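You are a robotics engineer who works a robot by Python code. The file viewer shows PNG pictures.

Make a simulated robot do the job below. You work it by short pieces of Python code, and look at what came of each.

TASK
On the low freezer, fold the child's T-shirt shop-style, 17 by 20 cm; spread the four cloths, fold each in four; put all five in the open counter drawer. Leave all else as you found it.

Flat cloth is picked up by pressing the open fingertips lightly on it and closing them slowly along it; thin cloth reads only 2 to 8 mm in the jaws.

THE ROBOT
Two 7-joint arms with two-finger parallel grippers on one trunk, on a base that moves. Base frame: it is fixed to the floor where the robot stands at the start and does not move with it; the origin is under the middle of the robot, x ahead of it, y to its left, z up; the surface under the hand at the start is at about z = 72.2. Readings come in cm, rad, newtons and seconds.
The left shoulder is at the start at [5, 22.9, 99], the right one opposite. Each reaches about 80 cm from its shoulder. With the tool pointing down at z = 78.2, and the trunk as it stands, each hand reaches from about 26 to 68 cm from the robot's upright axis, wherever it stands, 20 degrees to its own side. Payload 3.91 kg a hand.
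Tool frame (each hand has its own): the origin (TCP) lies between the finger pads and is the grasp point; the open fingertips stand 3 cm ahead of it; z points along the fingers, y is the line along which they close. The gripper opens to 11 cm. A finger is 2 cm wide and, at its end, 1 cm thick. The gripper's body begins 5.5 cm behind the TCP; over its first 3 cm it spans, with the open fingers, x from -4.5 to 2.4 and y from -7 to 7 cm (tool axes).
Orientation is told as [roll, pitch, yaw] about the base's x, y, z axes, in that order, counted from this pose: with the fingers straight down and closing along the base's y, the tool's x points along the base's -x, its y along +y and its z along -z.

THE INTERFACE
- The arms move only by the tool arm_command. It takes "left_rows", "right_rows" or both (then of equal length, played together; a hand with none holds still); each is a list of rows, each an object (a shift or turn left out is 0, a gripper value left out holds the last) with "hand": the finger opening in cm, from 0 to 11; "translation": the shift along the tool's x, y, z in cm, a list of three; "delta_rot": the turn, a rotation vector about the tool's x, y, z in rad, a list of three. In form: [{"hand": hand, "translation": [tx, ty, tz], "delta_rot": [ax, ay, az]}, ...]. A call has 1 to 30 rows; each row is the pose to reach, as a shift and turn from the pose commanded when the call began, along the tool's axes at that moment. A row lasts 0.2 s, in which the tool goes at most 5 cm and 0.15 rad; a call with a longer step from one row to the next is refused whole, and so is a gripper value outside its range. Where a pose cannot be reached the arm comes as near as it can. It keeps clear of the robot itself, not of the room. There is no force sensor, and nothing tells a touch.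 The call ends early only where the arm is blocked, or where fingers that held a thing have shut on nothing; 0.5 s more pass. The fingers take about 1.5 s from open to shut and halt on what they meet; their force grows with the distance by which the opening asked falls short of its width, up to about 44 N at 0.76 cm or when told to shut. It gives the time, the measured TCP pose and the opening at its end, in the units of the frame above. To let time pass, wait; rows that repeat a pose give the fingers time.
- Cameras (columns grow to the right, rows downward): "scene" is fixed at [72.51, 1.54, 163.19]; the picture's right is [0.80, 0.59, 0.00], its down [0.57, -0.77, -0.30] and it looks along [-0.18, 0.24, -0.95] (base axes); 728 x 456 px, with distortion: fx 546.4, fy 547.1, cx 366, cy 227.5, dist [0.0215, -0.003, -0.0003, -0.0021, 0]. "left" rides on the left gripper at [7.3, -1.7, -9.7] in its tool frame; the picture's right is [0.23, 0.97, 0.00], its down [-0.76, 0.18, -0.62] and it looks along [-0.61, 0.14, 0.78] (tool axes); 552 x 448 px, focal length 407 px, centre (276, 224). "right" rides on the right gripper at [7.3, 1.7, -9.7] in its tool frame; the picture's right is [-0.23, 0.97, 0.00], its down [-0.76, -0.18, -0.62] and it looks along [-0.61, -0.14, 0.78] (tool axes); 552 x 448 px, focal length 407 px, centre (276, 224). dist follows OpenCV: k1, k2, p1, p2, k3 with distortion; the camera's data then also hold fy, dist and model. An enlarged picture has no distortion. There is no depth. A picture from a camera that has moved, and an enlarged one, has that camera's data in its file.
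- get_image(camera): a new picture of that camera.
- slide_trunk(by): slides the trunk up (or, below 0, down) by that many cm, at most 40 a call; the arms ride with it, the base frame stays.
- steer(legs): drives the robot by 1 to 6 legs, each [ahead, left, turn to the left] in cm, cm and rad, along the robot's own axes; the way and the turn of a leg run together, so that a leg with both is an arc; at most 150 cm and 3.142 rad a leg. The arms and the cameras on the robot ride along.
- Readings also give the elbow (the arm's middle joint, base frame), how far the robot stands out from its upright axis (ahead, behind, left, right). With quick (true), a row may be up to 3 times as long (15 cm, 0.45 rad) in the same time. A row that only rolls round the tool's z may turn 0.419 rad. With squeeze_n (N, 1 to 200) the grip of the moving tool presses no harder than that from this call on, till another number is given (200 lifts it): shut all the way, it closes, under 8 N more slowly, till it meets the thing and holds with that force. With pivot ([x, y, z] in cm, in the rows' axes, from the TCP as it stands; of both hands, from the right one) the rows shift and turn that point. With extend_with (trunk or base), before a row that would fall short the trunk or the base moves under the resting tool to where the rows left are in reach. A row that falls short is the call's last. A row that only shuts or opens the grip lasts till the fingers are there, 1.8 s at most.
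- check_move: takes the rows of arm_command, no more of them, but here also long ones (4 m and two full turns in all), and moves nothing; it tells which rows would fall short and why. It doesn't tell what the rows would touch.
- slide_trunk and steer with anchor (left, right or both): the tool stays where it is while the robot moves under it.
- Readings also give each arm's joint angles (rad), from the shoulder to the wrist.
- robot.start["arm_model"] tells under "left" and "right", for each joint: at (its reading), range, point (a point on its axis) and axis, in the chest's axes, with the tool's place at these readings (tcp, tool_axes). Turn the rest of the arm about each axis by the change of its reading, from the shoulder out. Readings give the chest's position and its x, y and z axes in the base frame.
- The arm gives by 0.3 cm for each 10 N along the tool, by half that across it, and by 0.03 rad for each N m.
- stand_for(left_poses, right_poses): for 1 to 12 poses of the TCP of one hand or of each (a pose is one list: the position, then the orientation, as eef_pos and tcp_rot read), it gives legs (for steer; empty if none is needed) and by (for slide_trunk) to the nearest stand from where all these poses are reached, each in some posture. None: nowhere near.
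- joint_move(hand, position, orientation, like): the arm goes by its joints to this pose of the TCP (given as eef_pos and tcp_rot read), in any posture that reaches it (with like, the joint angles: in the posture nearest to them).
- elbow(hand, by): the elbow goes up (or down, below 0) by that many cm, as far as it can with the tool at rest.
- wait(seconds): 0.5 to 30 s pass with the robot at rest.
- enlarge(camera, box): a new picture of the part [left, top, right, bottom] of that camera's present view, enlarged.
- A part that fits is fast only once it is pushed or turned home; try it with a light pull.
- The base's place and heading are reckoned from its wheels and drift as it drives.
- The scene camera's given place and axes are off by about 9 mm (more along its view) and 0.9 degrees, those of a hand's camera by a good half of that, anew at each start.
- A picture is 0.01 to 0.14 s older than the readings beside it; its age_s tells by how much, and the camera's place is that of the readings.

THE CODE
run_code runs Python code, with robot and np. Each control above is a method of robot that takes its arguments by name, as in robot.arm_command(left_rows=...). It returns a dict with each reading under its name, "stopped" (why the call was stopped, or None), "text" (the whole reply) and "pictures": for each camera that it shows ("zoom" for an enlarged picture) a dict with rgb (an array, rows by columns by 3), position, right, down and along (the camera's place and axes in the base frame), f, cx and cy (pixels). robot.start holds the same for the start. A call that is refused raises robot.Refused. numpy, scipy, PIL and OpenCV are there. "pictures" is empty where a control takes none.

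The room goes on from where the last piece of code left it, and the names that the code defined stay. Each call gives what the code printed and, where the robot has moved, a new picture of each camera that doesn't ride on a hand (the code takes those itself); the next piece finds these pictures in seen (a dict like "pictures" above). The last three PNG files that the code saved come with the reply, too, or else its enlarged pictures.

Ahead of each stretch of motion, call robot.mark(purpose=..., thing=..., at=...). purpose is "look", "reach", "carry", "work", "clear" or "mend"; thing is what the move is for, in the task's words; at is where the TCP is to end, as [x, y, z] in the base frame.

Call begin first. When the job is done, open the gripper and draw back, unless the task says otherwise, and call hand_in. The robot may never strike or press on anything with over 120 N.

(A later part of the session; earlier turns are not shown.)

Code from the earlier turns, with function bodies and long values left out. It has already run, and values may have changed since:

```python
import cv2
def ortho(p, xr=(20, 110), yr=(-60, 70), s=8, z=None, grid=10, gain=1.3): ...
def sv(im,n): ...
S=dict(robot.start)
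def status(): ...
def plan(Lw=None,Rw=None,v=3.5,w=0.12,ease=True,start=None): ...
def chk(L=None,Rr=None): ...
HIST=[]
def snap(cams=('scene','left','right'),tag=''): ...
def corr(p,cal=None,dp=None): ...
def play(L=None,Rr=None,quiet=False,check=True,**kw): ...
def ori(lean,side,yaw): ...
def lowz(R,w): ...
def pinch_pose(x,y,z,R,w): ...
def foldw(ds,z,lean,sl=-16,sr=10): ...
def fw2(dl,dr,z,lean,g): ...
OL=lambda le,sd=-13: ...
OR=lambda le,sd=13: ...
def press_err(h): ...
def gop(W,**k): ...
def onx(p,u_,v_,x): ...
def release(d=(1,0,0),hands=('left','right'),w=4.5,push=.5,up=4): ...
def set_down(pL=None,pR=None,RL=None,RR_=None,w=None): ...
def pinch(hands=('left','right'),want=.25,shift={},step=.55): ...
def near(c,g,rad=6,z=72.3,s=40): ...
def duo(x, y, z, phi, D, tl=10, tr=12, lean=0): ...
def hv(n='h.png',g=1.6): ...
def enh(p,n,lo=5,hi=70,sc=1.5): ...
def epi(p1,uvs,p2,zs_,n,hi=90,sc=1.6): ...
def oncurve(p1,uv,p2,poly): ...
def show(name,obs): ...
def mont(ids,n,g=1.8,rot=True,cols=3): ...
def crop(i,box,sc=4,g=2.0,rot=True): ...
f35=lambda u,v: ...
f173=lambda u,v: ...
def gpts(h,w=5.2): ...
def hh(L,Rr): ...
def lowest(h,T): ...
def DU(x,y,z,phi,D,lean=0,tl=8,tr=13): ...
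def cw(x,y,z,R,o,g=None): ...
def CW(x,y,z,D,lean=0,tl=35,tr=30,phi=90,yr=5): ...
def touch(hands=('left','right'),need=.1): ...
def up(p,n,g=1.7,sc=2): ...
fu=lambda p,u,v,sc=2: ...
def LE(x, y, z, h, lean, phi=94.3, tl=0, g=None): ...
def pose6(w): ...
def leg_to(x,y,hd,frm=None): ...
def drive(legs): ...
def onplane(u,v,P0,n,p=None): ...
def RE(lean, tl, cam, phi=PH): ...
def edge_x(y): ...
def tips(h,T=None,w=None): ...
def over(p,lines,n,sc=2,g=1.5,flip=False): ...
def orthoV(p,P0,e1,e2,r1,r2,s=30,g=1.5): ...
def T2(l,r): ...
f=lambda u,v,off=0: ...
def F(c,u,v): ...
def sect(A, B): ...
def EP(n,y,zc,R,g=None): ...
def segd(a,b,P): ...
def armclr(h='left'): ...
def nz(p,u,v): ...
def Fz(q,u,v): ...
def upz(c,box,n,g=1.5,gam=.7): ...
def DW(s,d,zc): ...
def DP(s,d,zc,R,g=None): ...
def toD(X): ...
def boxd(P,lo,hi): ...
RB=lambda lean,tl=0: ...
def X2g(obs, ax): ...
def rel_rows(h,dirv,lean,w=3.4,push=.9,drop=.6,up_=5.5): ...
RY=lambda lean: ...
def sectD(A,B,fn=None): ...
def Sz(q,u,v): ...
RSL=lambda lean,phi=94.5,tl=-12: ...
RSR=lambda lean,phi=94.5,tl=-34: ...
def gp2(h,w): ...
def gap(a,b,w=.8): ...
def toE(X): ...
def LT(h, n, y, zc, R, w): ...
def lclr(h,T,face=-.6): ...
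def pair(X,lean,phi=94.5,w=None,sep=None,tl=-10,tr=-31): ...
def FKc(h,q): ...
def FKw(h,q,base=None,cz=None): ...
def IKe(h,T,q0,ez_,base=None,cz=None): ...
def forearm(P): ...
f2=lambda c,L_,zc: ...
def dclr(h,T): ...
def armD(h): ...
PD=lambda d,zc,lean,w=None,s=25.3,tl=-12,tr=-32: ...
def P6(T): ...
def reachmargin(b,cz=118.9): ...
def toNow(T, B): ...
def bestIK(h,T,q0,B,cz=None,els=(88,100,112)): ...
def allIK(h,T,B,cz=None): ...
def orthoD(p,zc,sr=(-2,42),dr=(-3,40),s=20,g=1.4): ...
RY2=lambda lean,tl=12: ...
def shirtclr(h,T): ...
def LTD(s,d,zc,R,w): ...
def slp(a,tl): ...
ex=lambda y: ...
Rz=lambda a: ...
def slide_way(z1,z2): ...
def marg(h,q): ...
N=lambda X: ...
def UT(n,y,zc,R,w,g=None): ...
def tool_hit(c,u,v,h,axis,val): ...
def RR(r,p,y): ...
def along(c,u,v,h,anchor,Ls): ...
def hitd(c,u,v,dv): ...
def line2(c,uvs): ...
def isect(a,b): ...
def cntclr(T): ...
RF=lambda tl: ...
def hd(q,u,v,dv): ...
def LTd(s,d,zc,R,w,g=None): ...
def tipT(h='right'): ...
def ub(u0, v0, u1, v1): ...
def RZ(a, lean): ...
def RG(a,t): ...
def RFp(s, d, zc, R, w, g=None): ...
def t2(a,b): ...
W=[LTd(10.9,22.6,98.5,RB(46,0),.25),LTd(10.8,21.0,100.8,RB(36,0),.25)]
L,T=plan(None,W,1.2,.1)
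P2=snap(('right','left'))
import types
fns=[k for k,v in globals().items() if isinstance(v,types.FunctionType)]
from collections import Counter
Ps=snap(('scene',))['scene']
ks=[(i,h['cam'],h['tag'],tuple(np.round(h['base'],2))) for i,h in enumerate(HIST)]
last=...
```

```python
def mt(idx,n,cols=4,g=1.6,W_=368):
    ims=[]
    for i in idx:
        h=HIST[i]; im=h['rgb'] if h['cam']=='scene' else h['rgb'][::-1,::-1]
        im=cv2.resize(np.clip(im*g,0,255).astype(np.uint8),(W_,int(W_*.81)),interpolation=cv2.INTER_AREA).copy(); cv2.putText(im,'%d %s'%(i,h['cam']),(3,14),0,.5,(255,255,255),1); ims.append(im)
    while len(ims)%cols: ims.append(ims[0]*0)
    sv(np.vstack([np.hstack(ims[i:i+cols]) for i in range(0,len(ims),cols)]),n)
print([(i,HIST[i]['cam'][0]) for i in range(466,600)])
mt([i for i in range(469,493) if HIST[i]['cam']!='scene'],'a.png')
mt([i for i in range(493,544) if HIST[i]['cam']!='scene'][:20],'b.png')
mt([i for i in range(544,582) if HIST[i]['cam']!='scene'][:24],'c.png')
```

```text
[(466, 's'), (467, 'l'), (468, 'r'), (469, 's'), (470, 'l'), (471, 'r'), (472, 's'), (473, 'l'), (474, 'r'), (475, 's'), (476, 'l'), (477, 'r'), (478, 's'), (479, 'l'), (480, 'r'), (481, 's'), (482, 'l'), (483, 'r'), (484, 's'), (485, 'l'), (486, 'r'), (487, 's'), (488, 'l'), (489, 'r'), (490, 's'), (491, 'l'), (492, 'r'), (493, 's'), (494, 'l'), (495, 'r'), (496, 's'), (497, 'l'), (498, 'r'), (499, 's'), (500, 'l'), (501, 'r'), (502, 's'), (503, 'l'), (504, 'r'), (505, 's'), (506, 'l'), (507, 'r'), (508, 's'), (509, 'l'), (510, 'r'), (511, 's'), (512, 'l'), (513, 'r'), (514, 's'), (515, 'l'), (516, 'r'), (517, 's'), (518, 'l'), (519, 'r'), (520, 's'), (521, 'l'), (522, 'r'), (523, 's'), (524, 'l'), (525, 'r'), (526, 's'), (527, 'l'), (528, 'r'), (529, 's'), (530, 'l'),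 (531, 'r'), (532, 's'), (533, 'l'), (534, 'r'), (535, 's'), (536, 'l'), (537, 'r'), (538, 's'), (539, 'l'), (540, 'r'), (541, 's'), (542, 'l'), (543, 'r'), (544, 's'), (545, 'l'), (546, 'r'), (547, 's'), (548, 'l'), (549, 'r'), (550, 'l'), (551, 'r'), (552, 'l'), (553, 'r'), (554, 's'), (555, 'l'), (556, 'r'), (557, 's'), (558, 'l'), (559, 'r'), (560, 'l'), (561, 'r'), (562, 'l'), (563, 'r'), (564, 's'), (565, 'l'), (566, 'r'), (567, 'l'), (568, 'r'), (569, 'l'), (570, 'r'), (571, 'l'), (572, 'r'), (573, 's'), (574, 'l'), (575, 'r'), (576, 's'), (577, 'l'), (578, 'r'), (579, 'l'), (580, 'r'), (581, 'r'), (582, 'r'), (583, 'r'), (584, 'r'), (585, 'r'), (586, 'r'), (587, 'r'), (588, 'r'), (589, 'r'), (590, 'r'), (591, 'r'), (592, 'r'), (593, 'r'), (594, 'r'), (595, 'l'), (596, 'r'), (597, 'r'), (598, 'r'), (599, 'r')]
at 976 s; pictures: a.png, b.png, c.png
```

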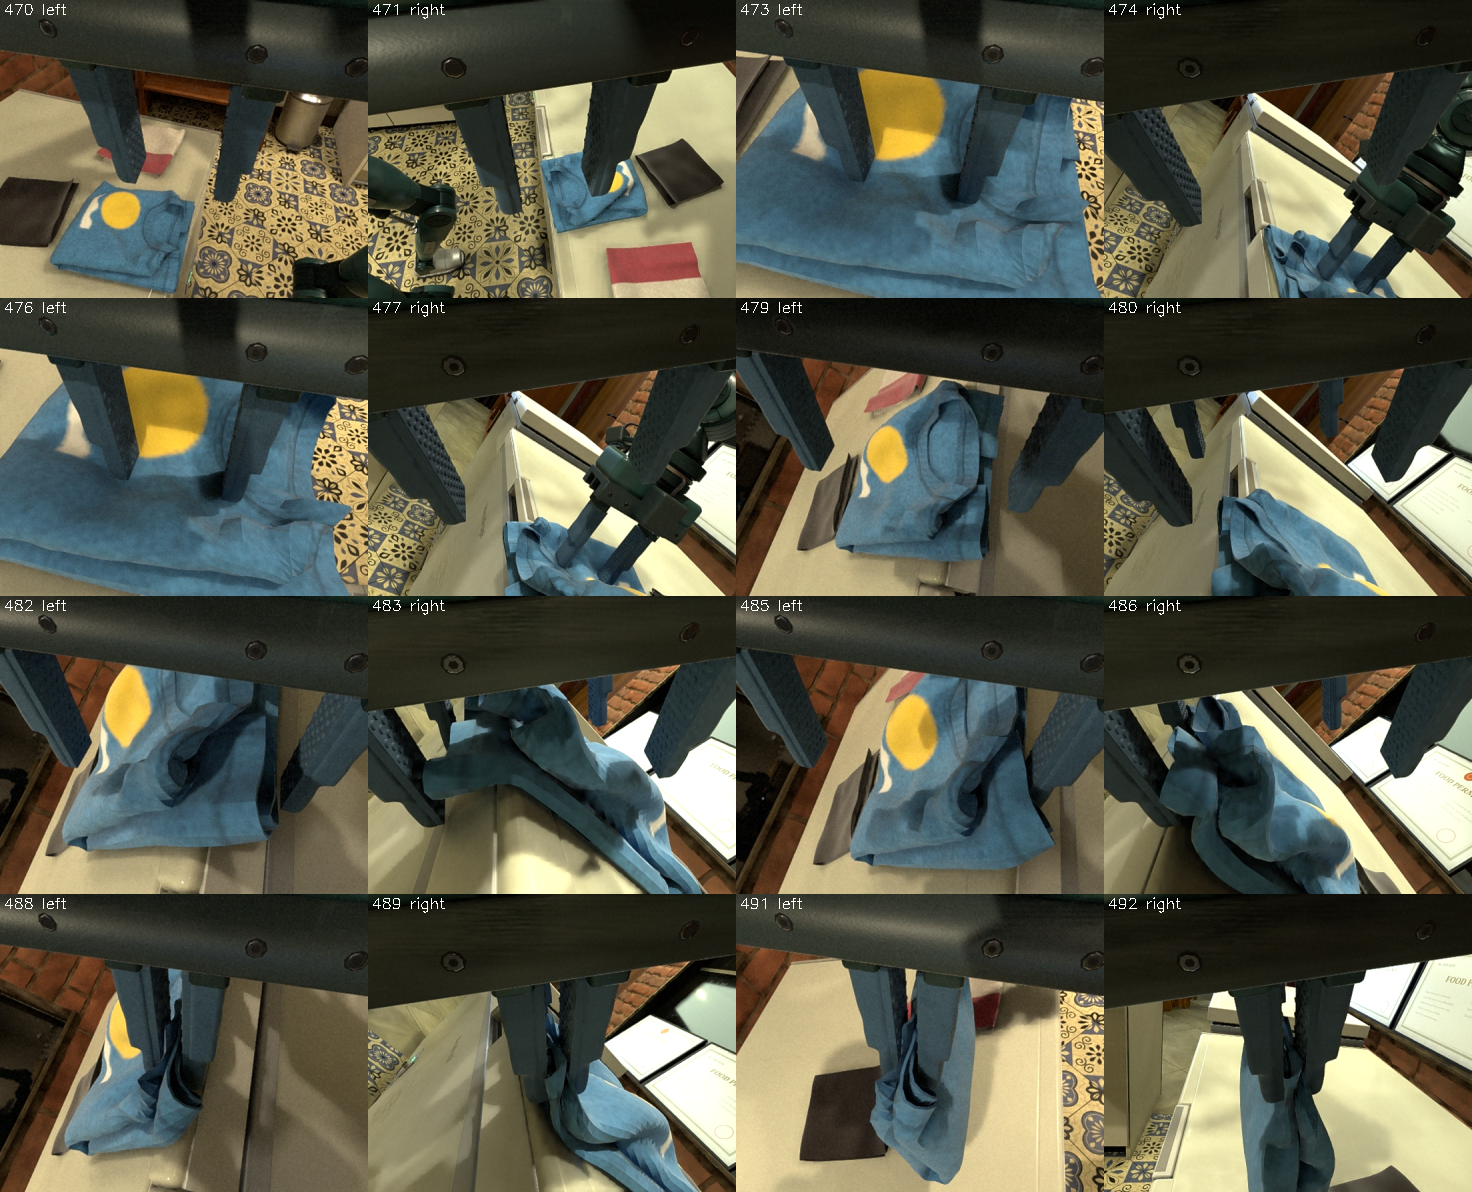

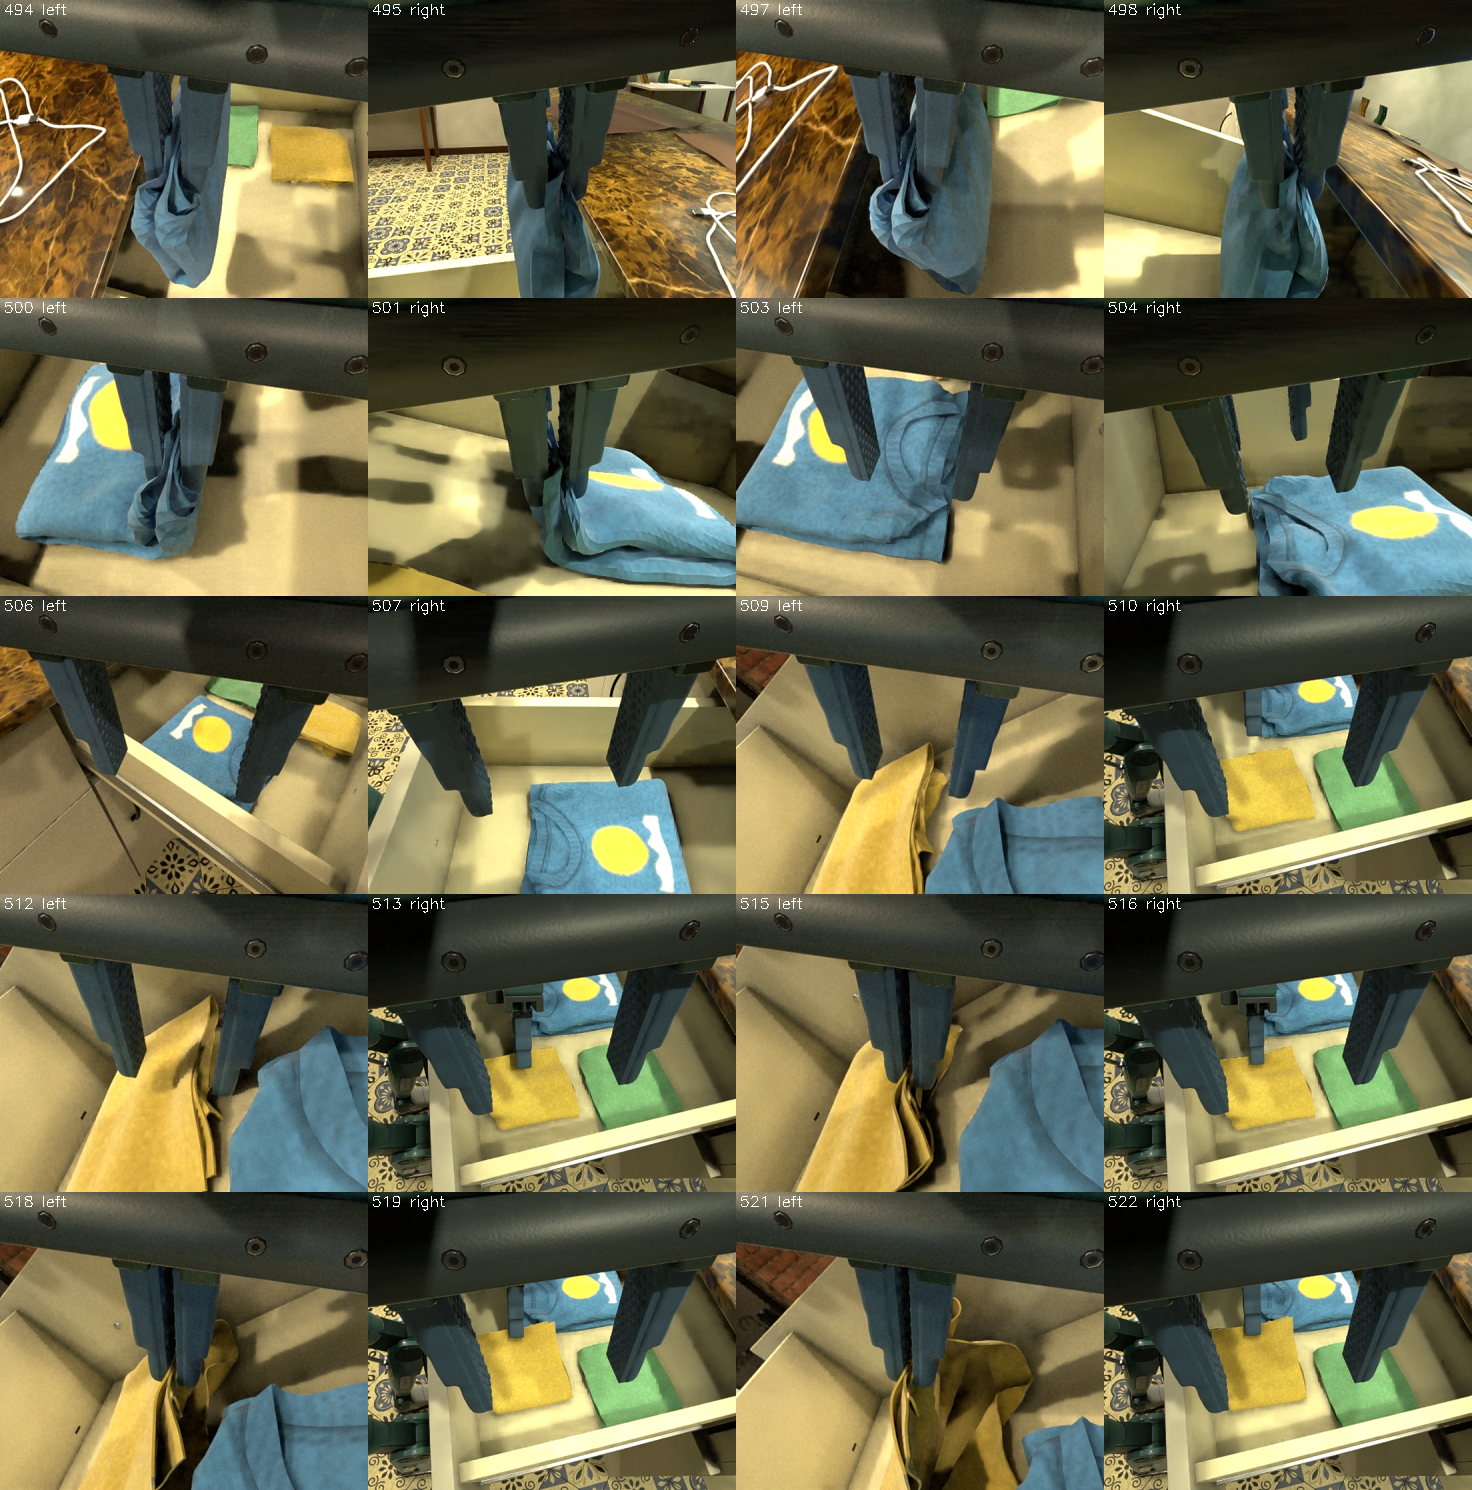

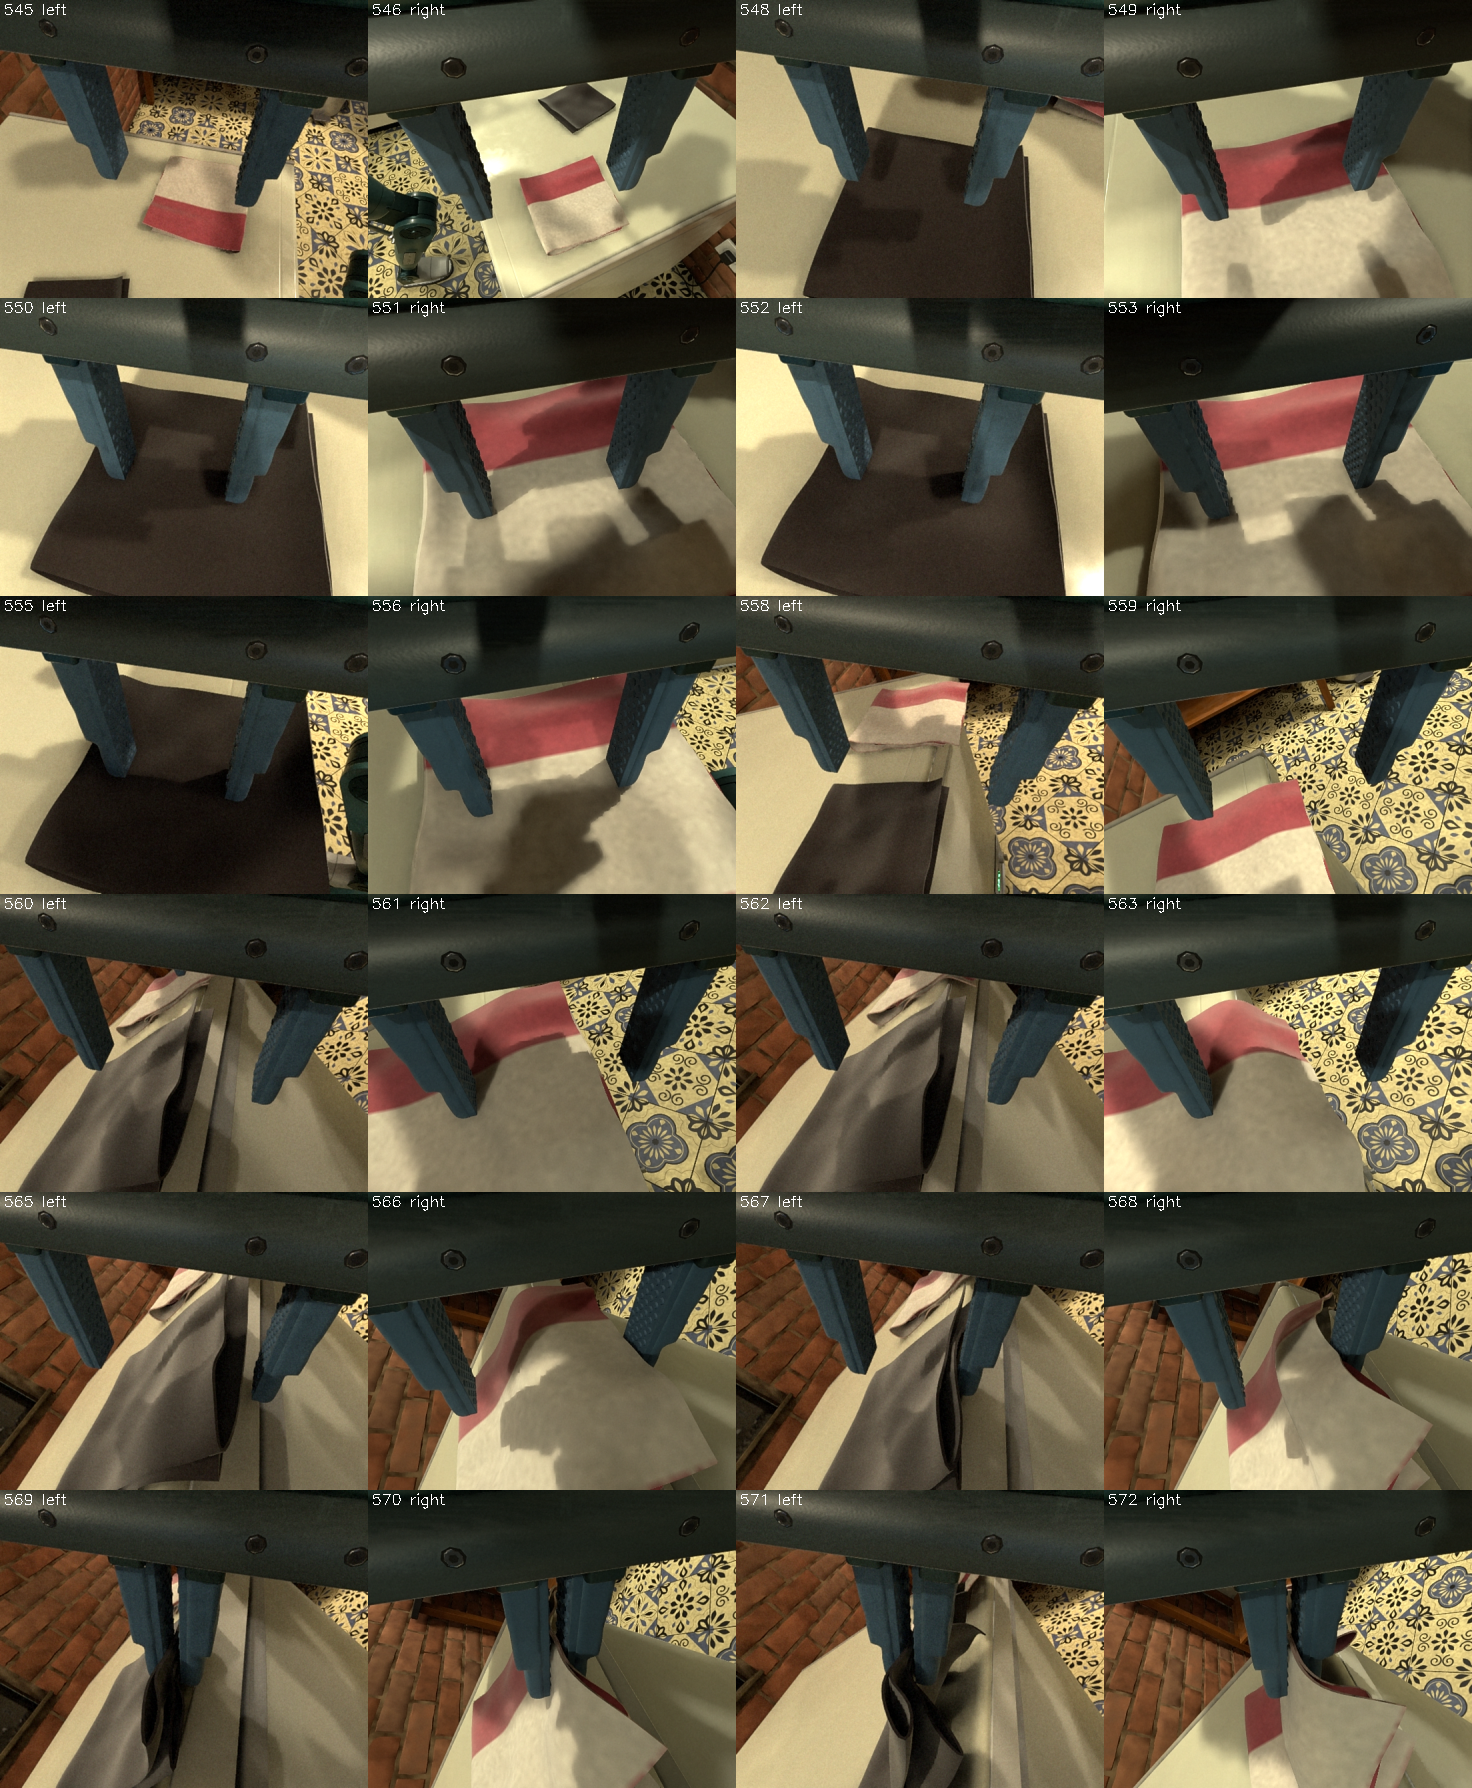

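```python
mt([i for i in range(400,442) if HIST[i]['cam']!='scene'][-20:],'a.png')
mt([i for i in range(442,469) if HIST[i]['cam']!='scene'][:20],'b.png')
mt([i for i in range(523,544) if HIST[i]['cam']=='left']+list(range(574,587)),'c.png')
```

```text
at 976 s; pictures: a.png, b.png, c.png
```

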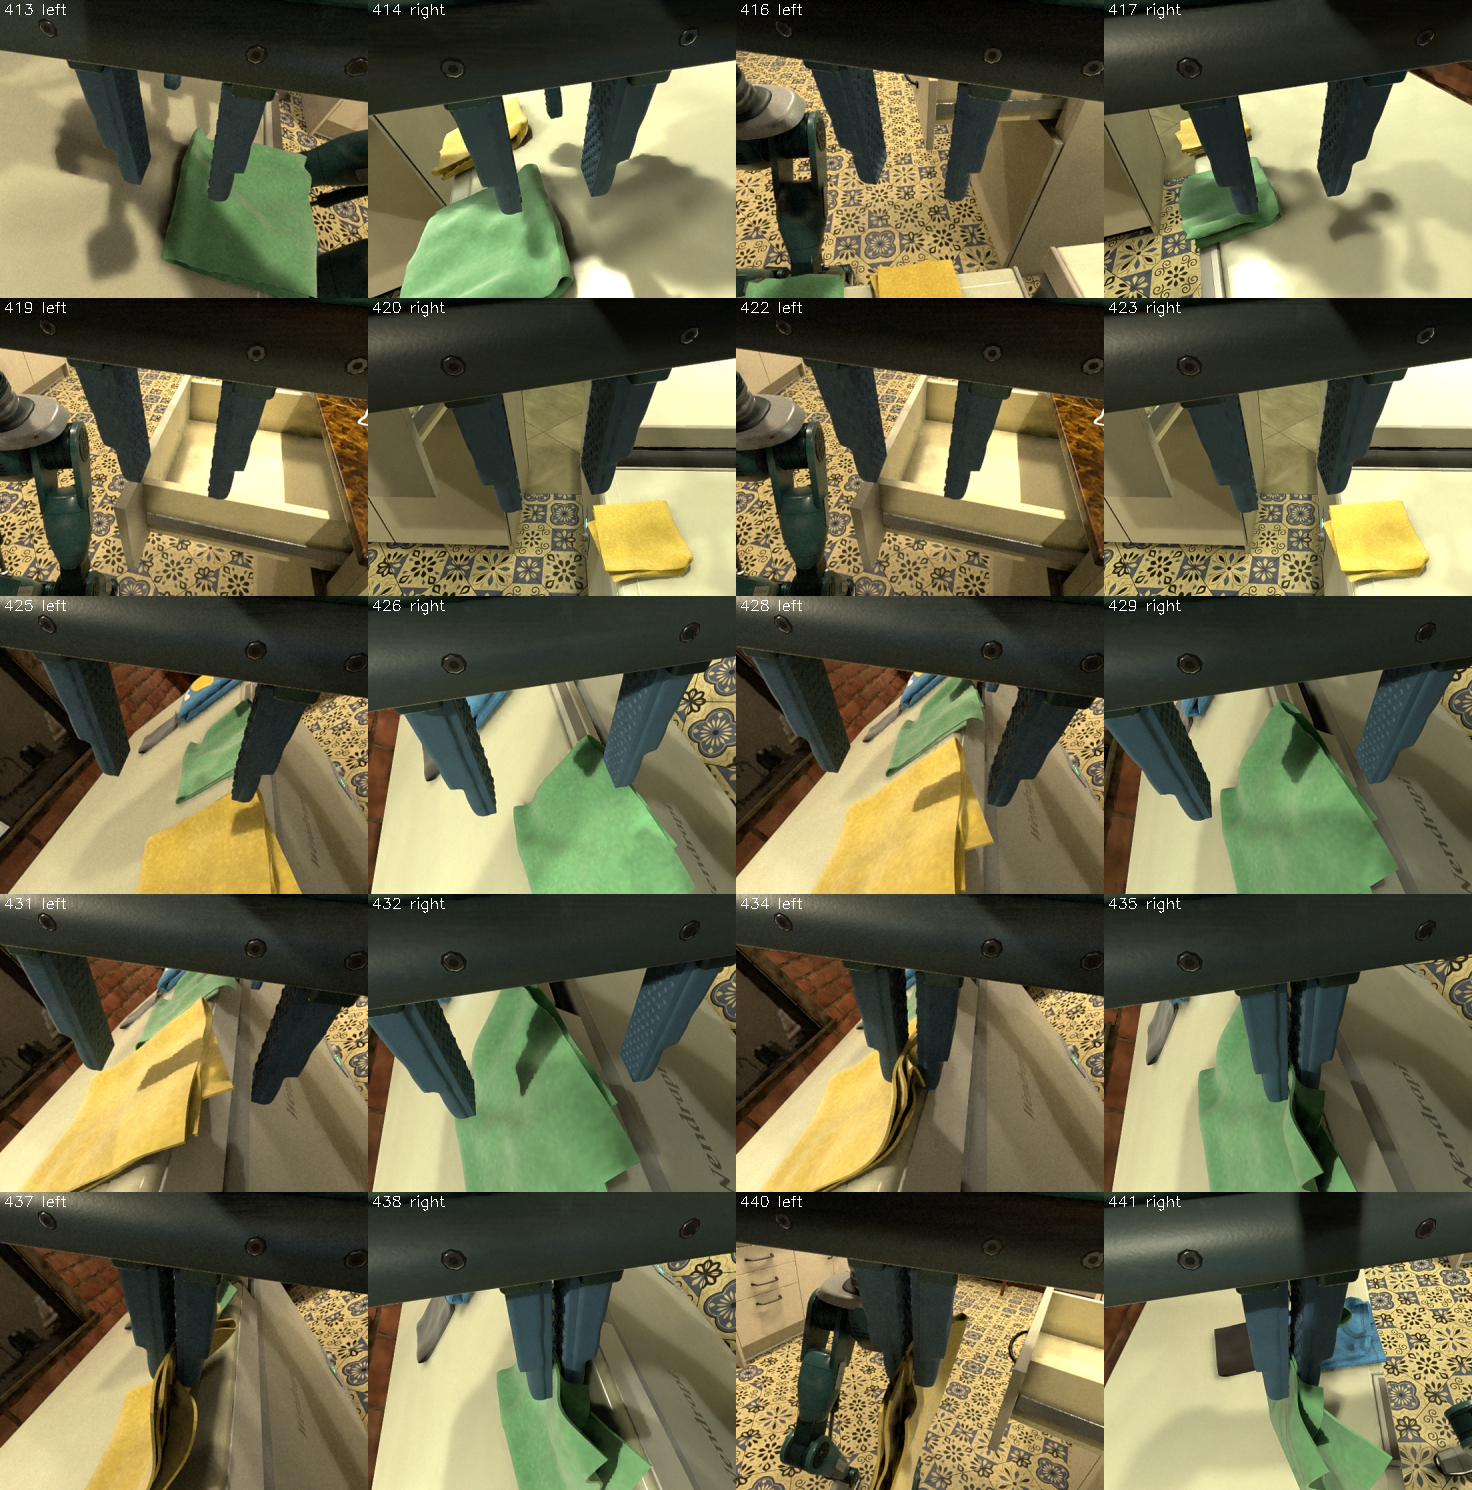

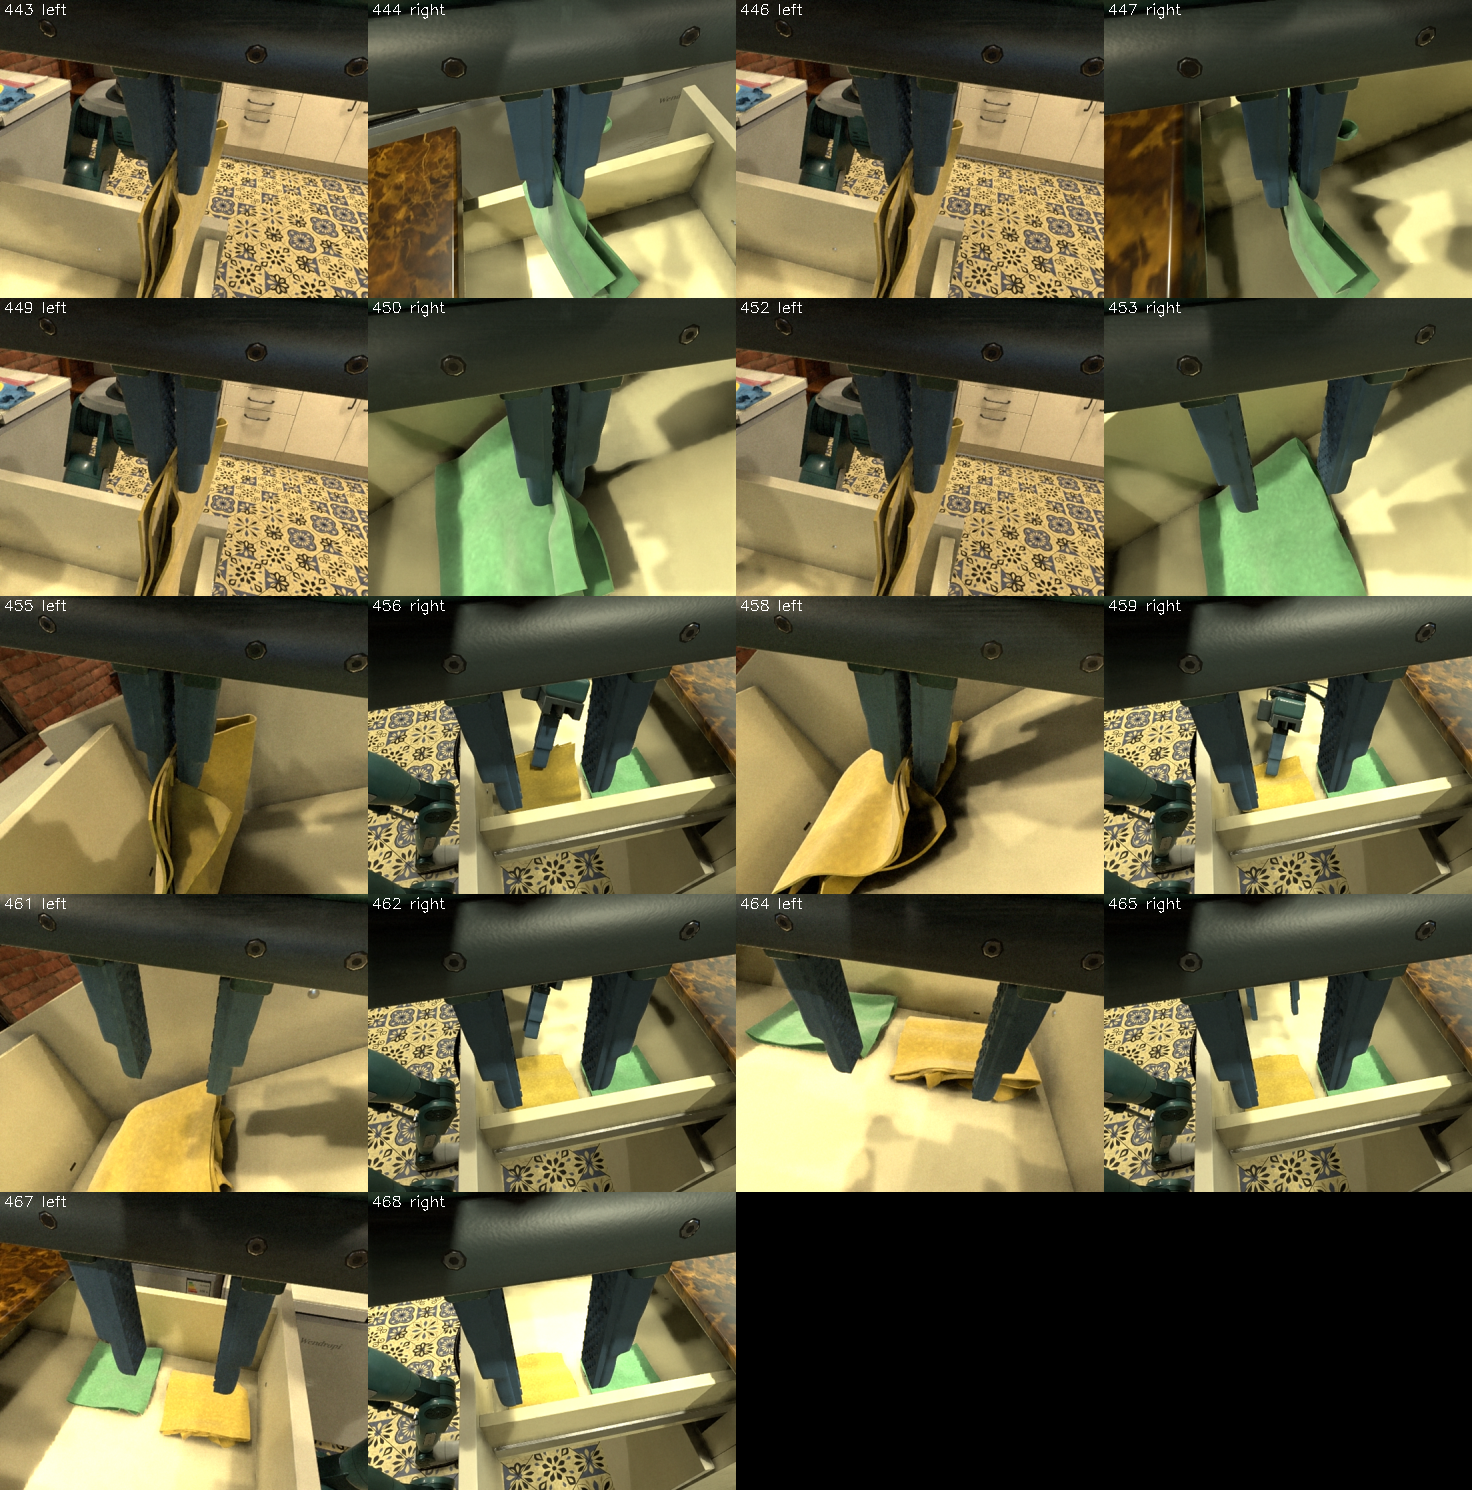

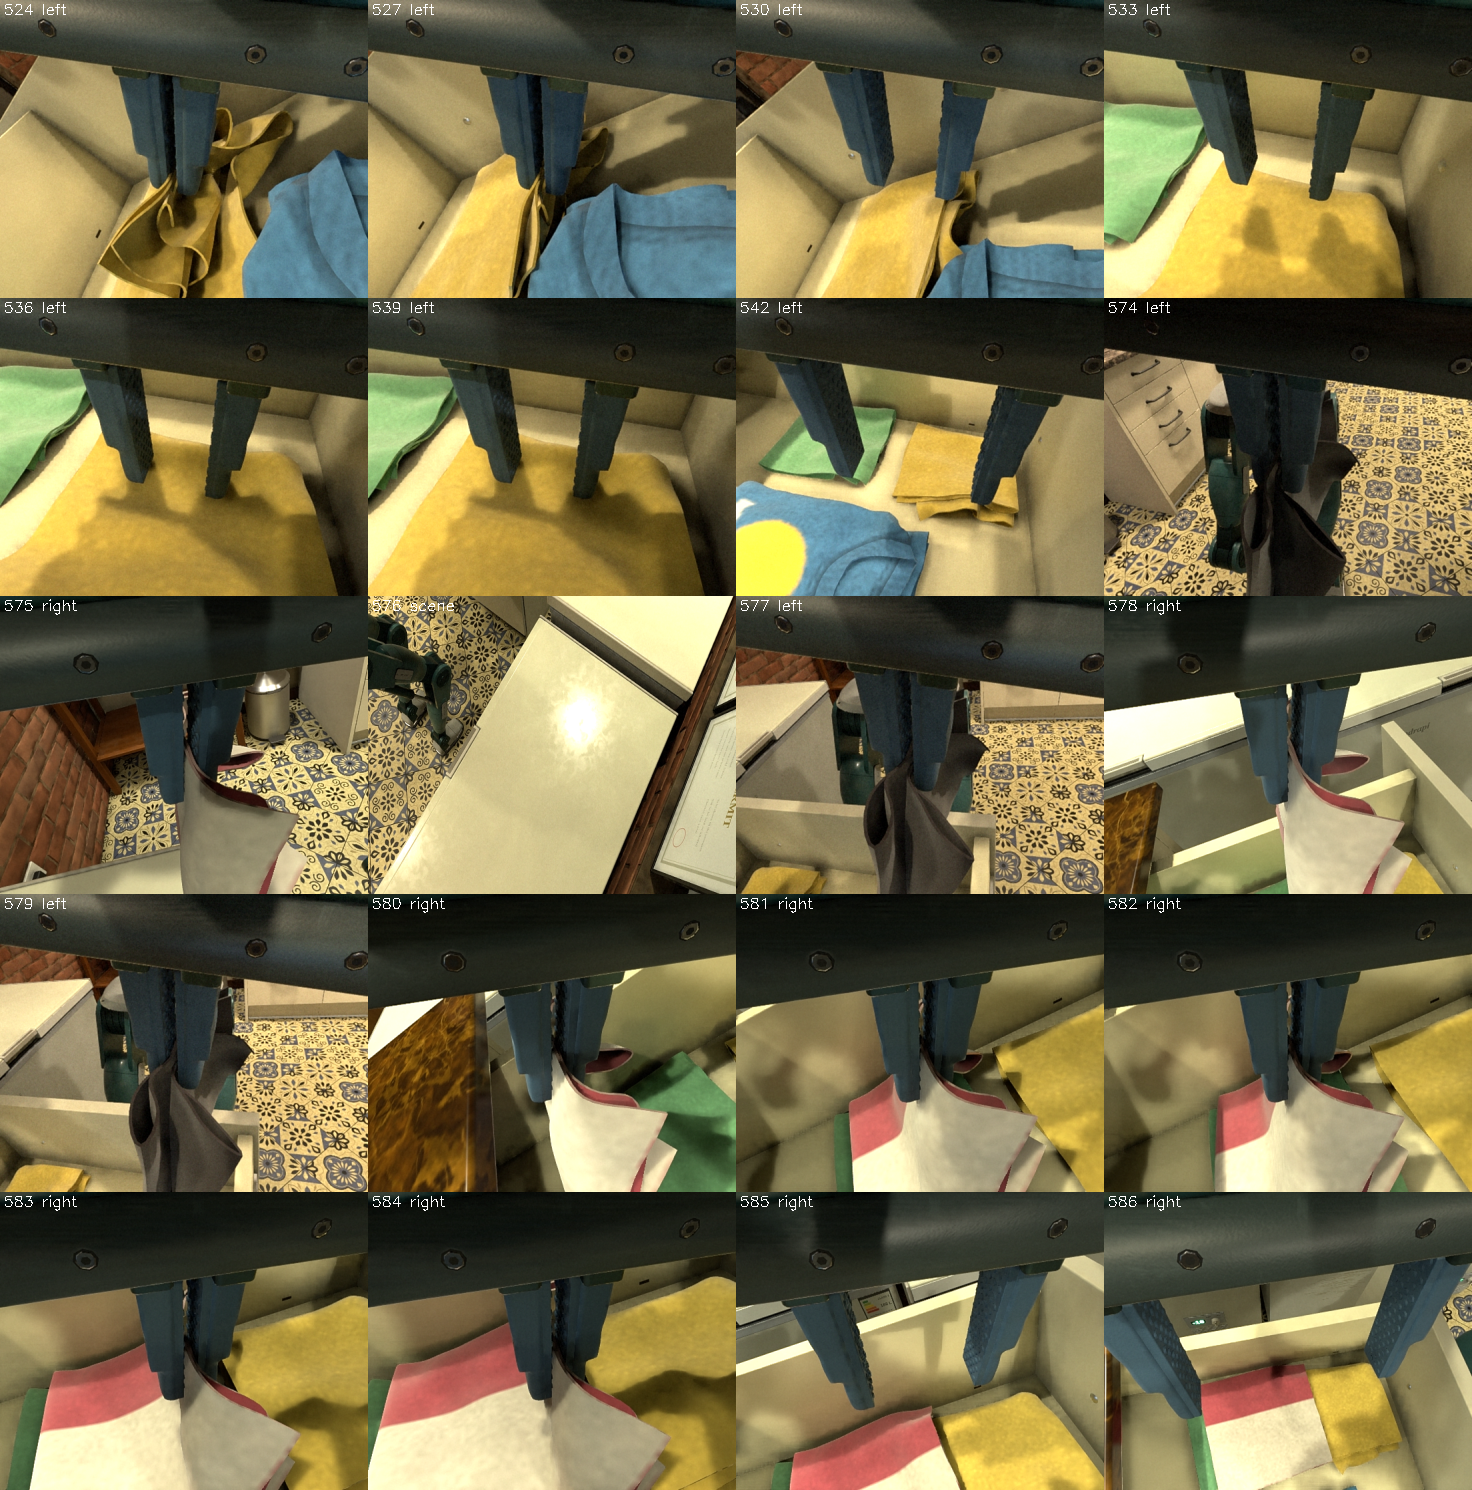

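```python
W=[LTd(11.0,20.5,108,RB(38,0),.25),LTd(10.0,18.5,116,RB(42,0),.25),LTd(7.0,16.0,123,RB(48,0),.25)]
L,T=plan(None,W,3.0,.1); print(len(T),dclr('right',T).min(0),hh(None,T).min(),chk(None,T))
robot.mark(purpose='mend',thing='striped cloth',at=[float(x) for x in T[-1][0]])
play(None,T); print(S['right_joint angles'],S['stands out'])
P2=snap(('right','left')); up(P2['right'],'a.png',1.6,2)
up(P2['left'],'c.png',1.6,2)
```

```text
9 [15.9 14.4 26.7  8.6 23.1] 9.6 every row is in reach
  left pos [-45.7   46.08 109.84] rpy [ 12.4 -11.5 -87.1] w 0.41 err [ 0.06  0.   -0.01] aerr 0.001 elb [-68.93, 26.32, 126.51]
  right pos [-17.8   55.8  125.12] rpy [48.  -0.1  5.7] w 0.31 err [-0.01 -0.02  0.05] aerr 0.006 elb [12.91, 35.2, 136.71]
  t 978.3 chest [-21.14, 6.03, 118.43] base [-21.36, 6.04, 1.658]
[2.299, 0.515, -1.751, 1.892, -1.737, 1.372, -0.18] [54.0, 30.0, 53.0, 43.0]
at 979 s; pictures: scene, a.png, c.png
```

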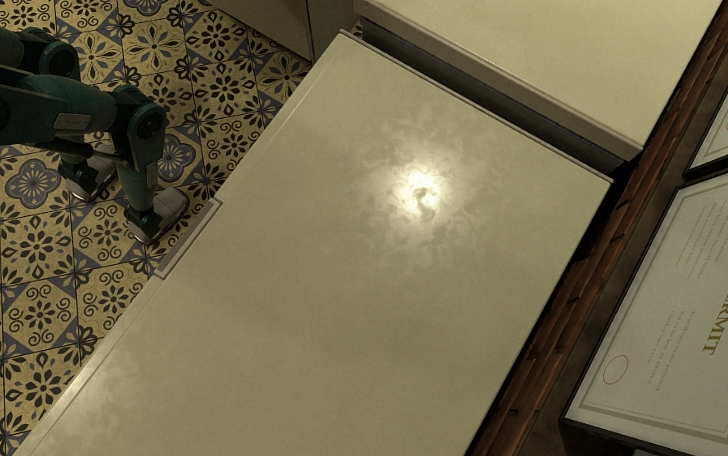

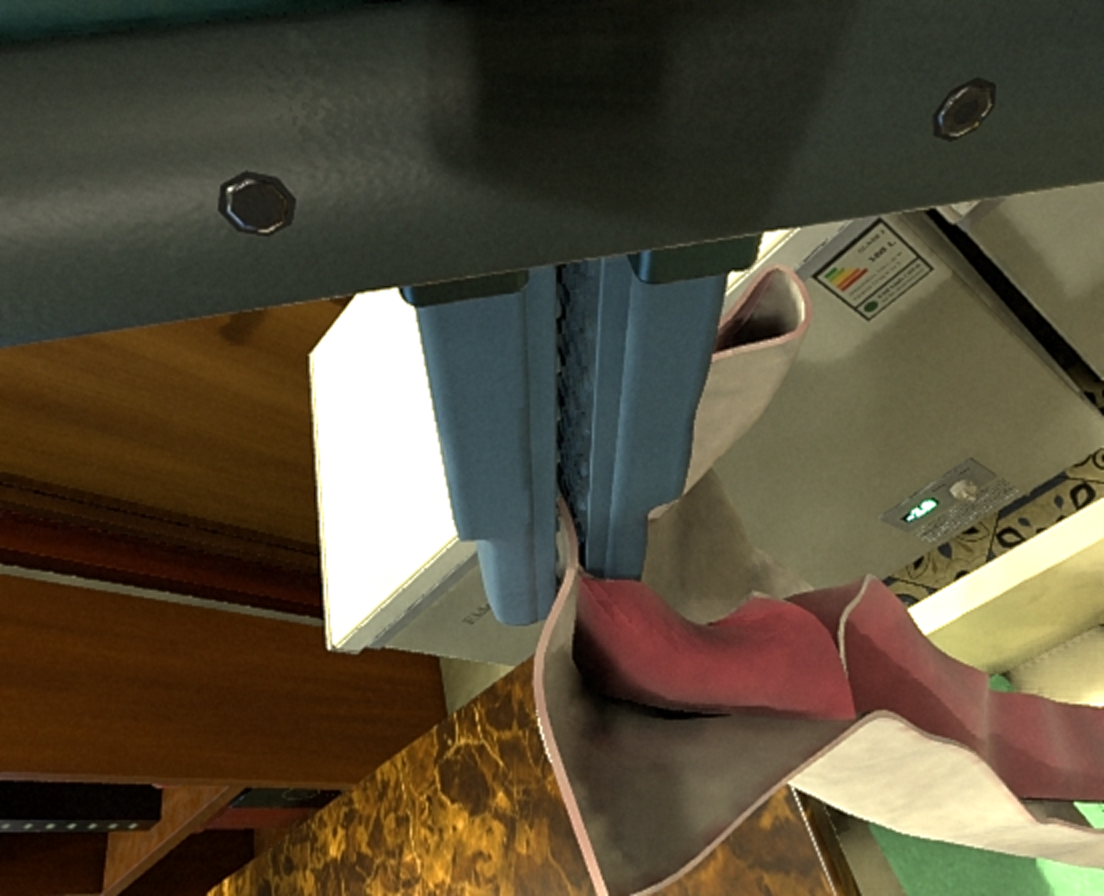

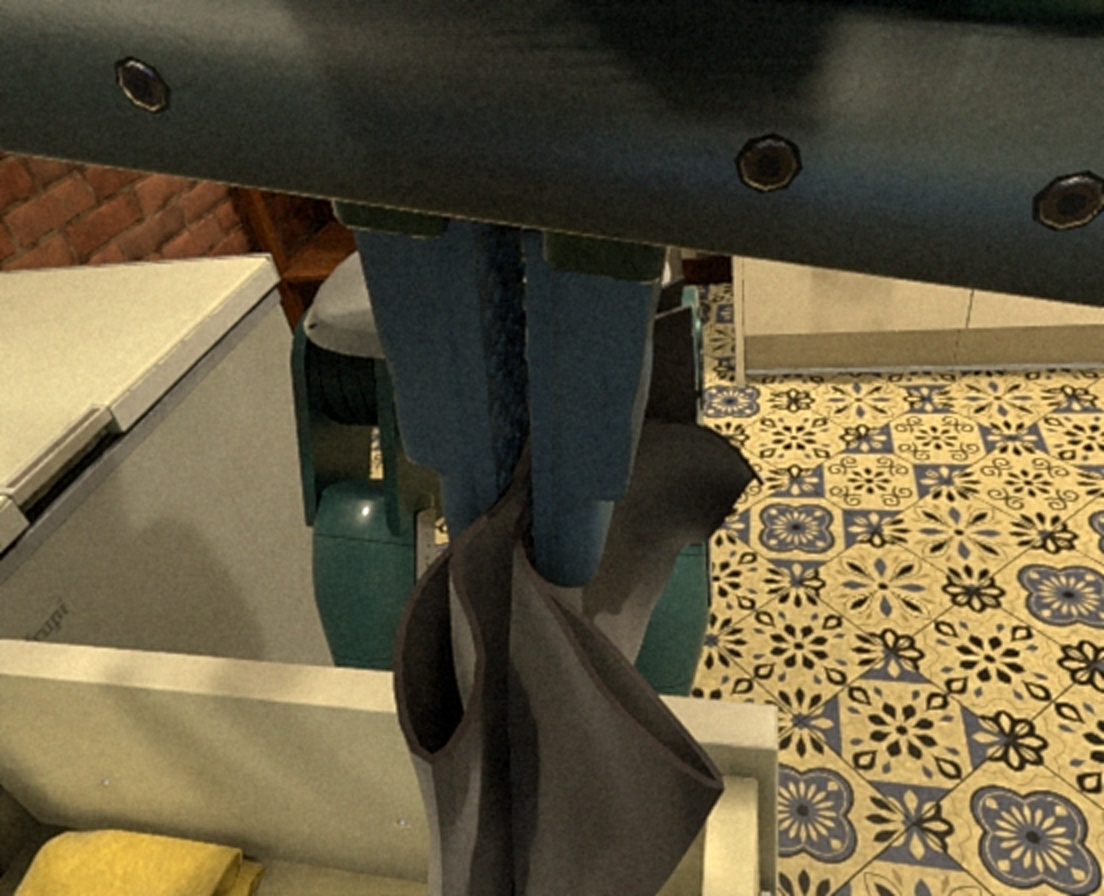

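```python
import inspect
names=['status','meas','plan','play','go','chk','chkw','press_err','hh','tipw','tilt','RE','RB','RY2','RF','RG','RZ','DW','DP','LTd','tipT','toD','dclr','shirtclr','armD','rel_rows','leg_to','drive','toNow','duo','DU','gop','pinch_pose','set_down','touch','pinch','close_rows','release','LE','LT','EP','RSL','RSR','edge_x','toE','lclr','armclr','IKe','snap','corr','up','upz','ub','Fz','f2','bp','tri','proj','ortho','orthoD','mt']
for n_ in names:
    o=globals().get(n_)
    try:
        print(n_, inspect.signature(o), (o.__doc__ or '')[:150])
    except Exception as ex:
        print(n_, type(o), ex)
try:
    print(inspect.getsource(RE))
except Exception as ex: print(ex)
status()
```

```text
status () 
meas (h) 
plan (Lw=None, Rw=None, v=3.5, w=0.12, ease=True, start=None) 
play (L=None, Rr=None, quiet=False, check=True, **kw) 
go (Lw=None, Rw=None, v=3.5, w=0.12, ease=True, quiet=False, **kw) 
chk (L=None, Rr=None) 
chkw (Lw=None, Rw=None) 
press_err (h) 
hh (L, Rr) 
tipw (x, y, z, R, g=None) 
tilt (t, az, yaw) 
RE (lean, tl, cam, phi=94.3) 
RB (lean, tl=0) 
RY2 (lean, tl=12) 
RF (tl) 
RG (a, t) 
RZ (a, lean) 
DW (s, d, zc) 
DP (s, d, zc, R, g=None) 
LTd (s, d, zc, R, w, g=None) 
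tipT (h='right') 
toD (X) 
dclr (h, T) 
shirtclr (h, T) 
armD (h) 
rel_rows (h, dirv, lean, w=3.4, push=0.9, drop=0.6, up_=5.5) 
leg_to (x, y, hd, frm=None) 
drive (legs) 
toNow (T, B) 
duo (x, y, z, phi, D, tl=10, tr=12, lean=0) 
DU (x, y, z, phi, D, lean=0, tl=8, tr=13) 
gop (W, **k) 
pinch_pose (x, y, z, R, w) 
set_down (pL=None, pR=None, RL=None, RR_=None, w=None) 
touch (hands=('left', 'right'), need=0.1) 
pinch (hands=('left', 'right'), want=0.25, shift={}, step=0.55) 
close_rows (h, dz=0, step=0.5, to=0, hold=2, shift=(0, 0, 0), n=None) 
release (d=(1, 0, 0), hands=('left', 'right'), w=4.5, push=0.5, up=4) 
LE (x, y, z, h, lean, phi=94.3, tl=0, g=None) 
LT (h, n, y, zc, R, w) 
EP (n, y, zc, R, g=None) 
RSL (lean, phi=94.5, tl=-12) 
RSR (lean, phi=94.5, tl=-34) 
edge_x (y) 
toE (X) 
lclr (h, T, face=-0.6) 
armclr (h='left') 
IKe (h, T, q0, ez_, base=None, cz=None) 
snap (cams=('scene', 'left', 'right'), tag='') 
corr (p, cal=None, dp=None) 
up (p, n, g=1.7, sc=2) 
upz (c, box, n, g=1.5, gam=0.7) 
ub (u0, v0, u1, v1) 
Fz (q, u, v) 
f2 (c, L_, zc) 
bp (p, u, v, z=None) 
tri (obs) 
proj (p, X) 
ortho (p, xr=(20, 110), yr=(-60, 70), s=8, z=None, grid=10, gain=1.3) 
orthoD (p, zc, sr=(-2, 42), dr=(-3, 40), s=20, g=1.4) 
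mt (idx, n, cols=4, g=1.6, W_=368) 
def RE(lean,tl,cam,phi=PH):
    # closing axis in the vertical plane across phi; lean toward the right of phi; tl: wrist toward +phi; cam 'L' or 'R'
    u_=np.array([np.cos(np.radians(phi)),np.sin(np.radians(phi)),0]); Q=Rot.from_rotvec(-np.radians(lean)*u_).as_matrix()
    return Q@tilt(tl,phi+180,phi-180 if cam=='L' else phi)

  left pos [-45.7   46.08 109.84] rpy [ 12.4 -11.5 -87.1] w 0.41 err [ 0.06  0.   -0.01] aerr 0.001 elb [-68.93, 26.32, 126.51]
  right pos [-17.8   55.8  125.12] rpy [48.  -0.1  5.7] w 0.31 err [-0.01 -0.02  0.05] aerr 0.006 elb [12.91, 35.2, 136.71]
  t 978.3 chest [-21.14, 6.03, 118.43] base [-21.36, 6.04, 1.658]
at 979 s; pictures: none, as the robot has not moved
```

```python
c=snap(tag='before drive')
up(c['left'],'a.png'); up(c['right'],'b.png')
sv(cv2.resize(np.clip(c['scene']['rgb']*1.3,0,255).astype(np.uint8),None,fx=1.6,fy=1.6,interpolation=cv2.INTER_CUBIC),'c.png')
print(len(HIST), S['left_joints'] if 'left_joints' in S else [k for k in S])
```

```text
662 ['stopped', 'text', 'time', 'left_eef_pos', 'left_tcp_rot', 'left_gripper_width', 'left_joint angles', 'left_elbow', 'right_eef_pos', 'right_tcp_rot', 'right_gripper_width', 'right_joint angles', 'right_elbow', 'trunk travel left (down, up)', 'robot x, y, heading', 'stands out', 'chest position', 'chest axes', 'pictures', 'arm_model', "left joints allow a turn about the tool's z of", "right joints allow a turn about the tool's z of", 'stopped in leg 1', 'right hand out of reach, approached as far as the arm can', 'cut short']
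at 981 s; pictures: a.png, b.png, c.png
```

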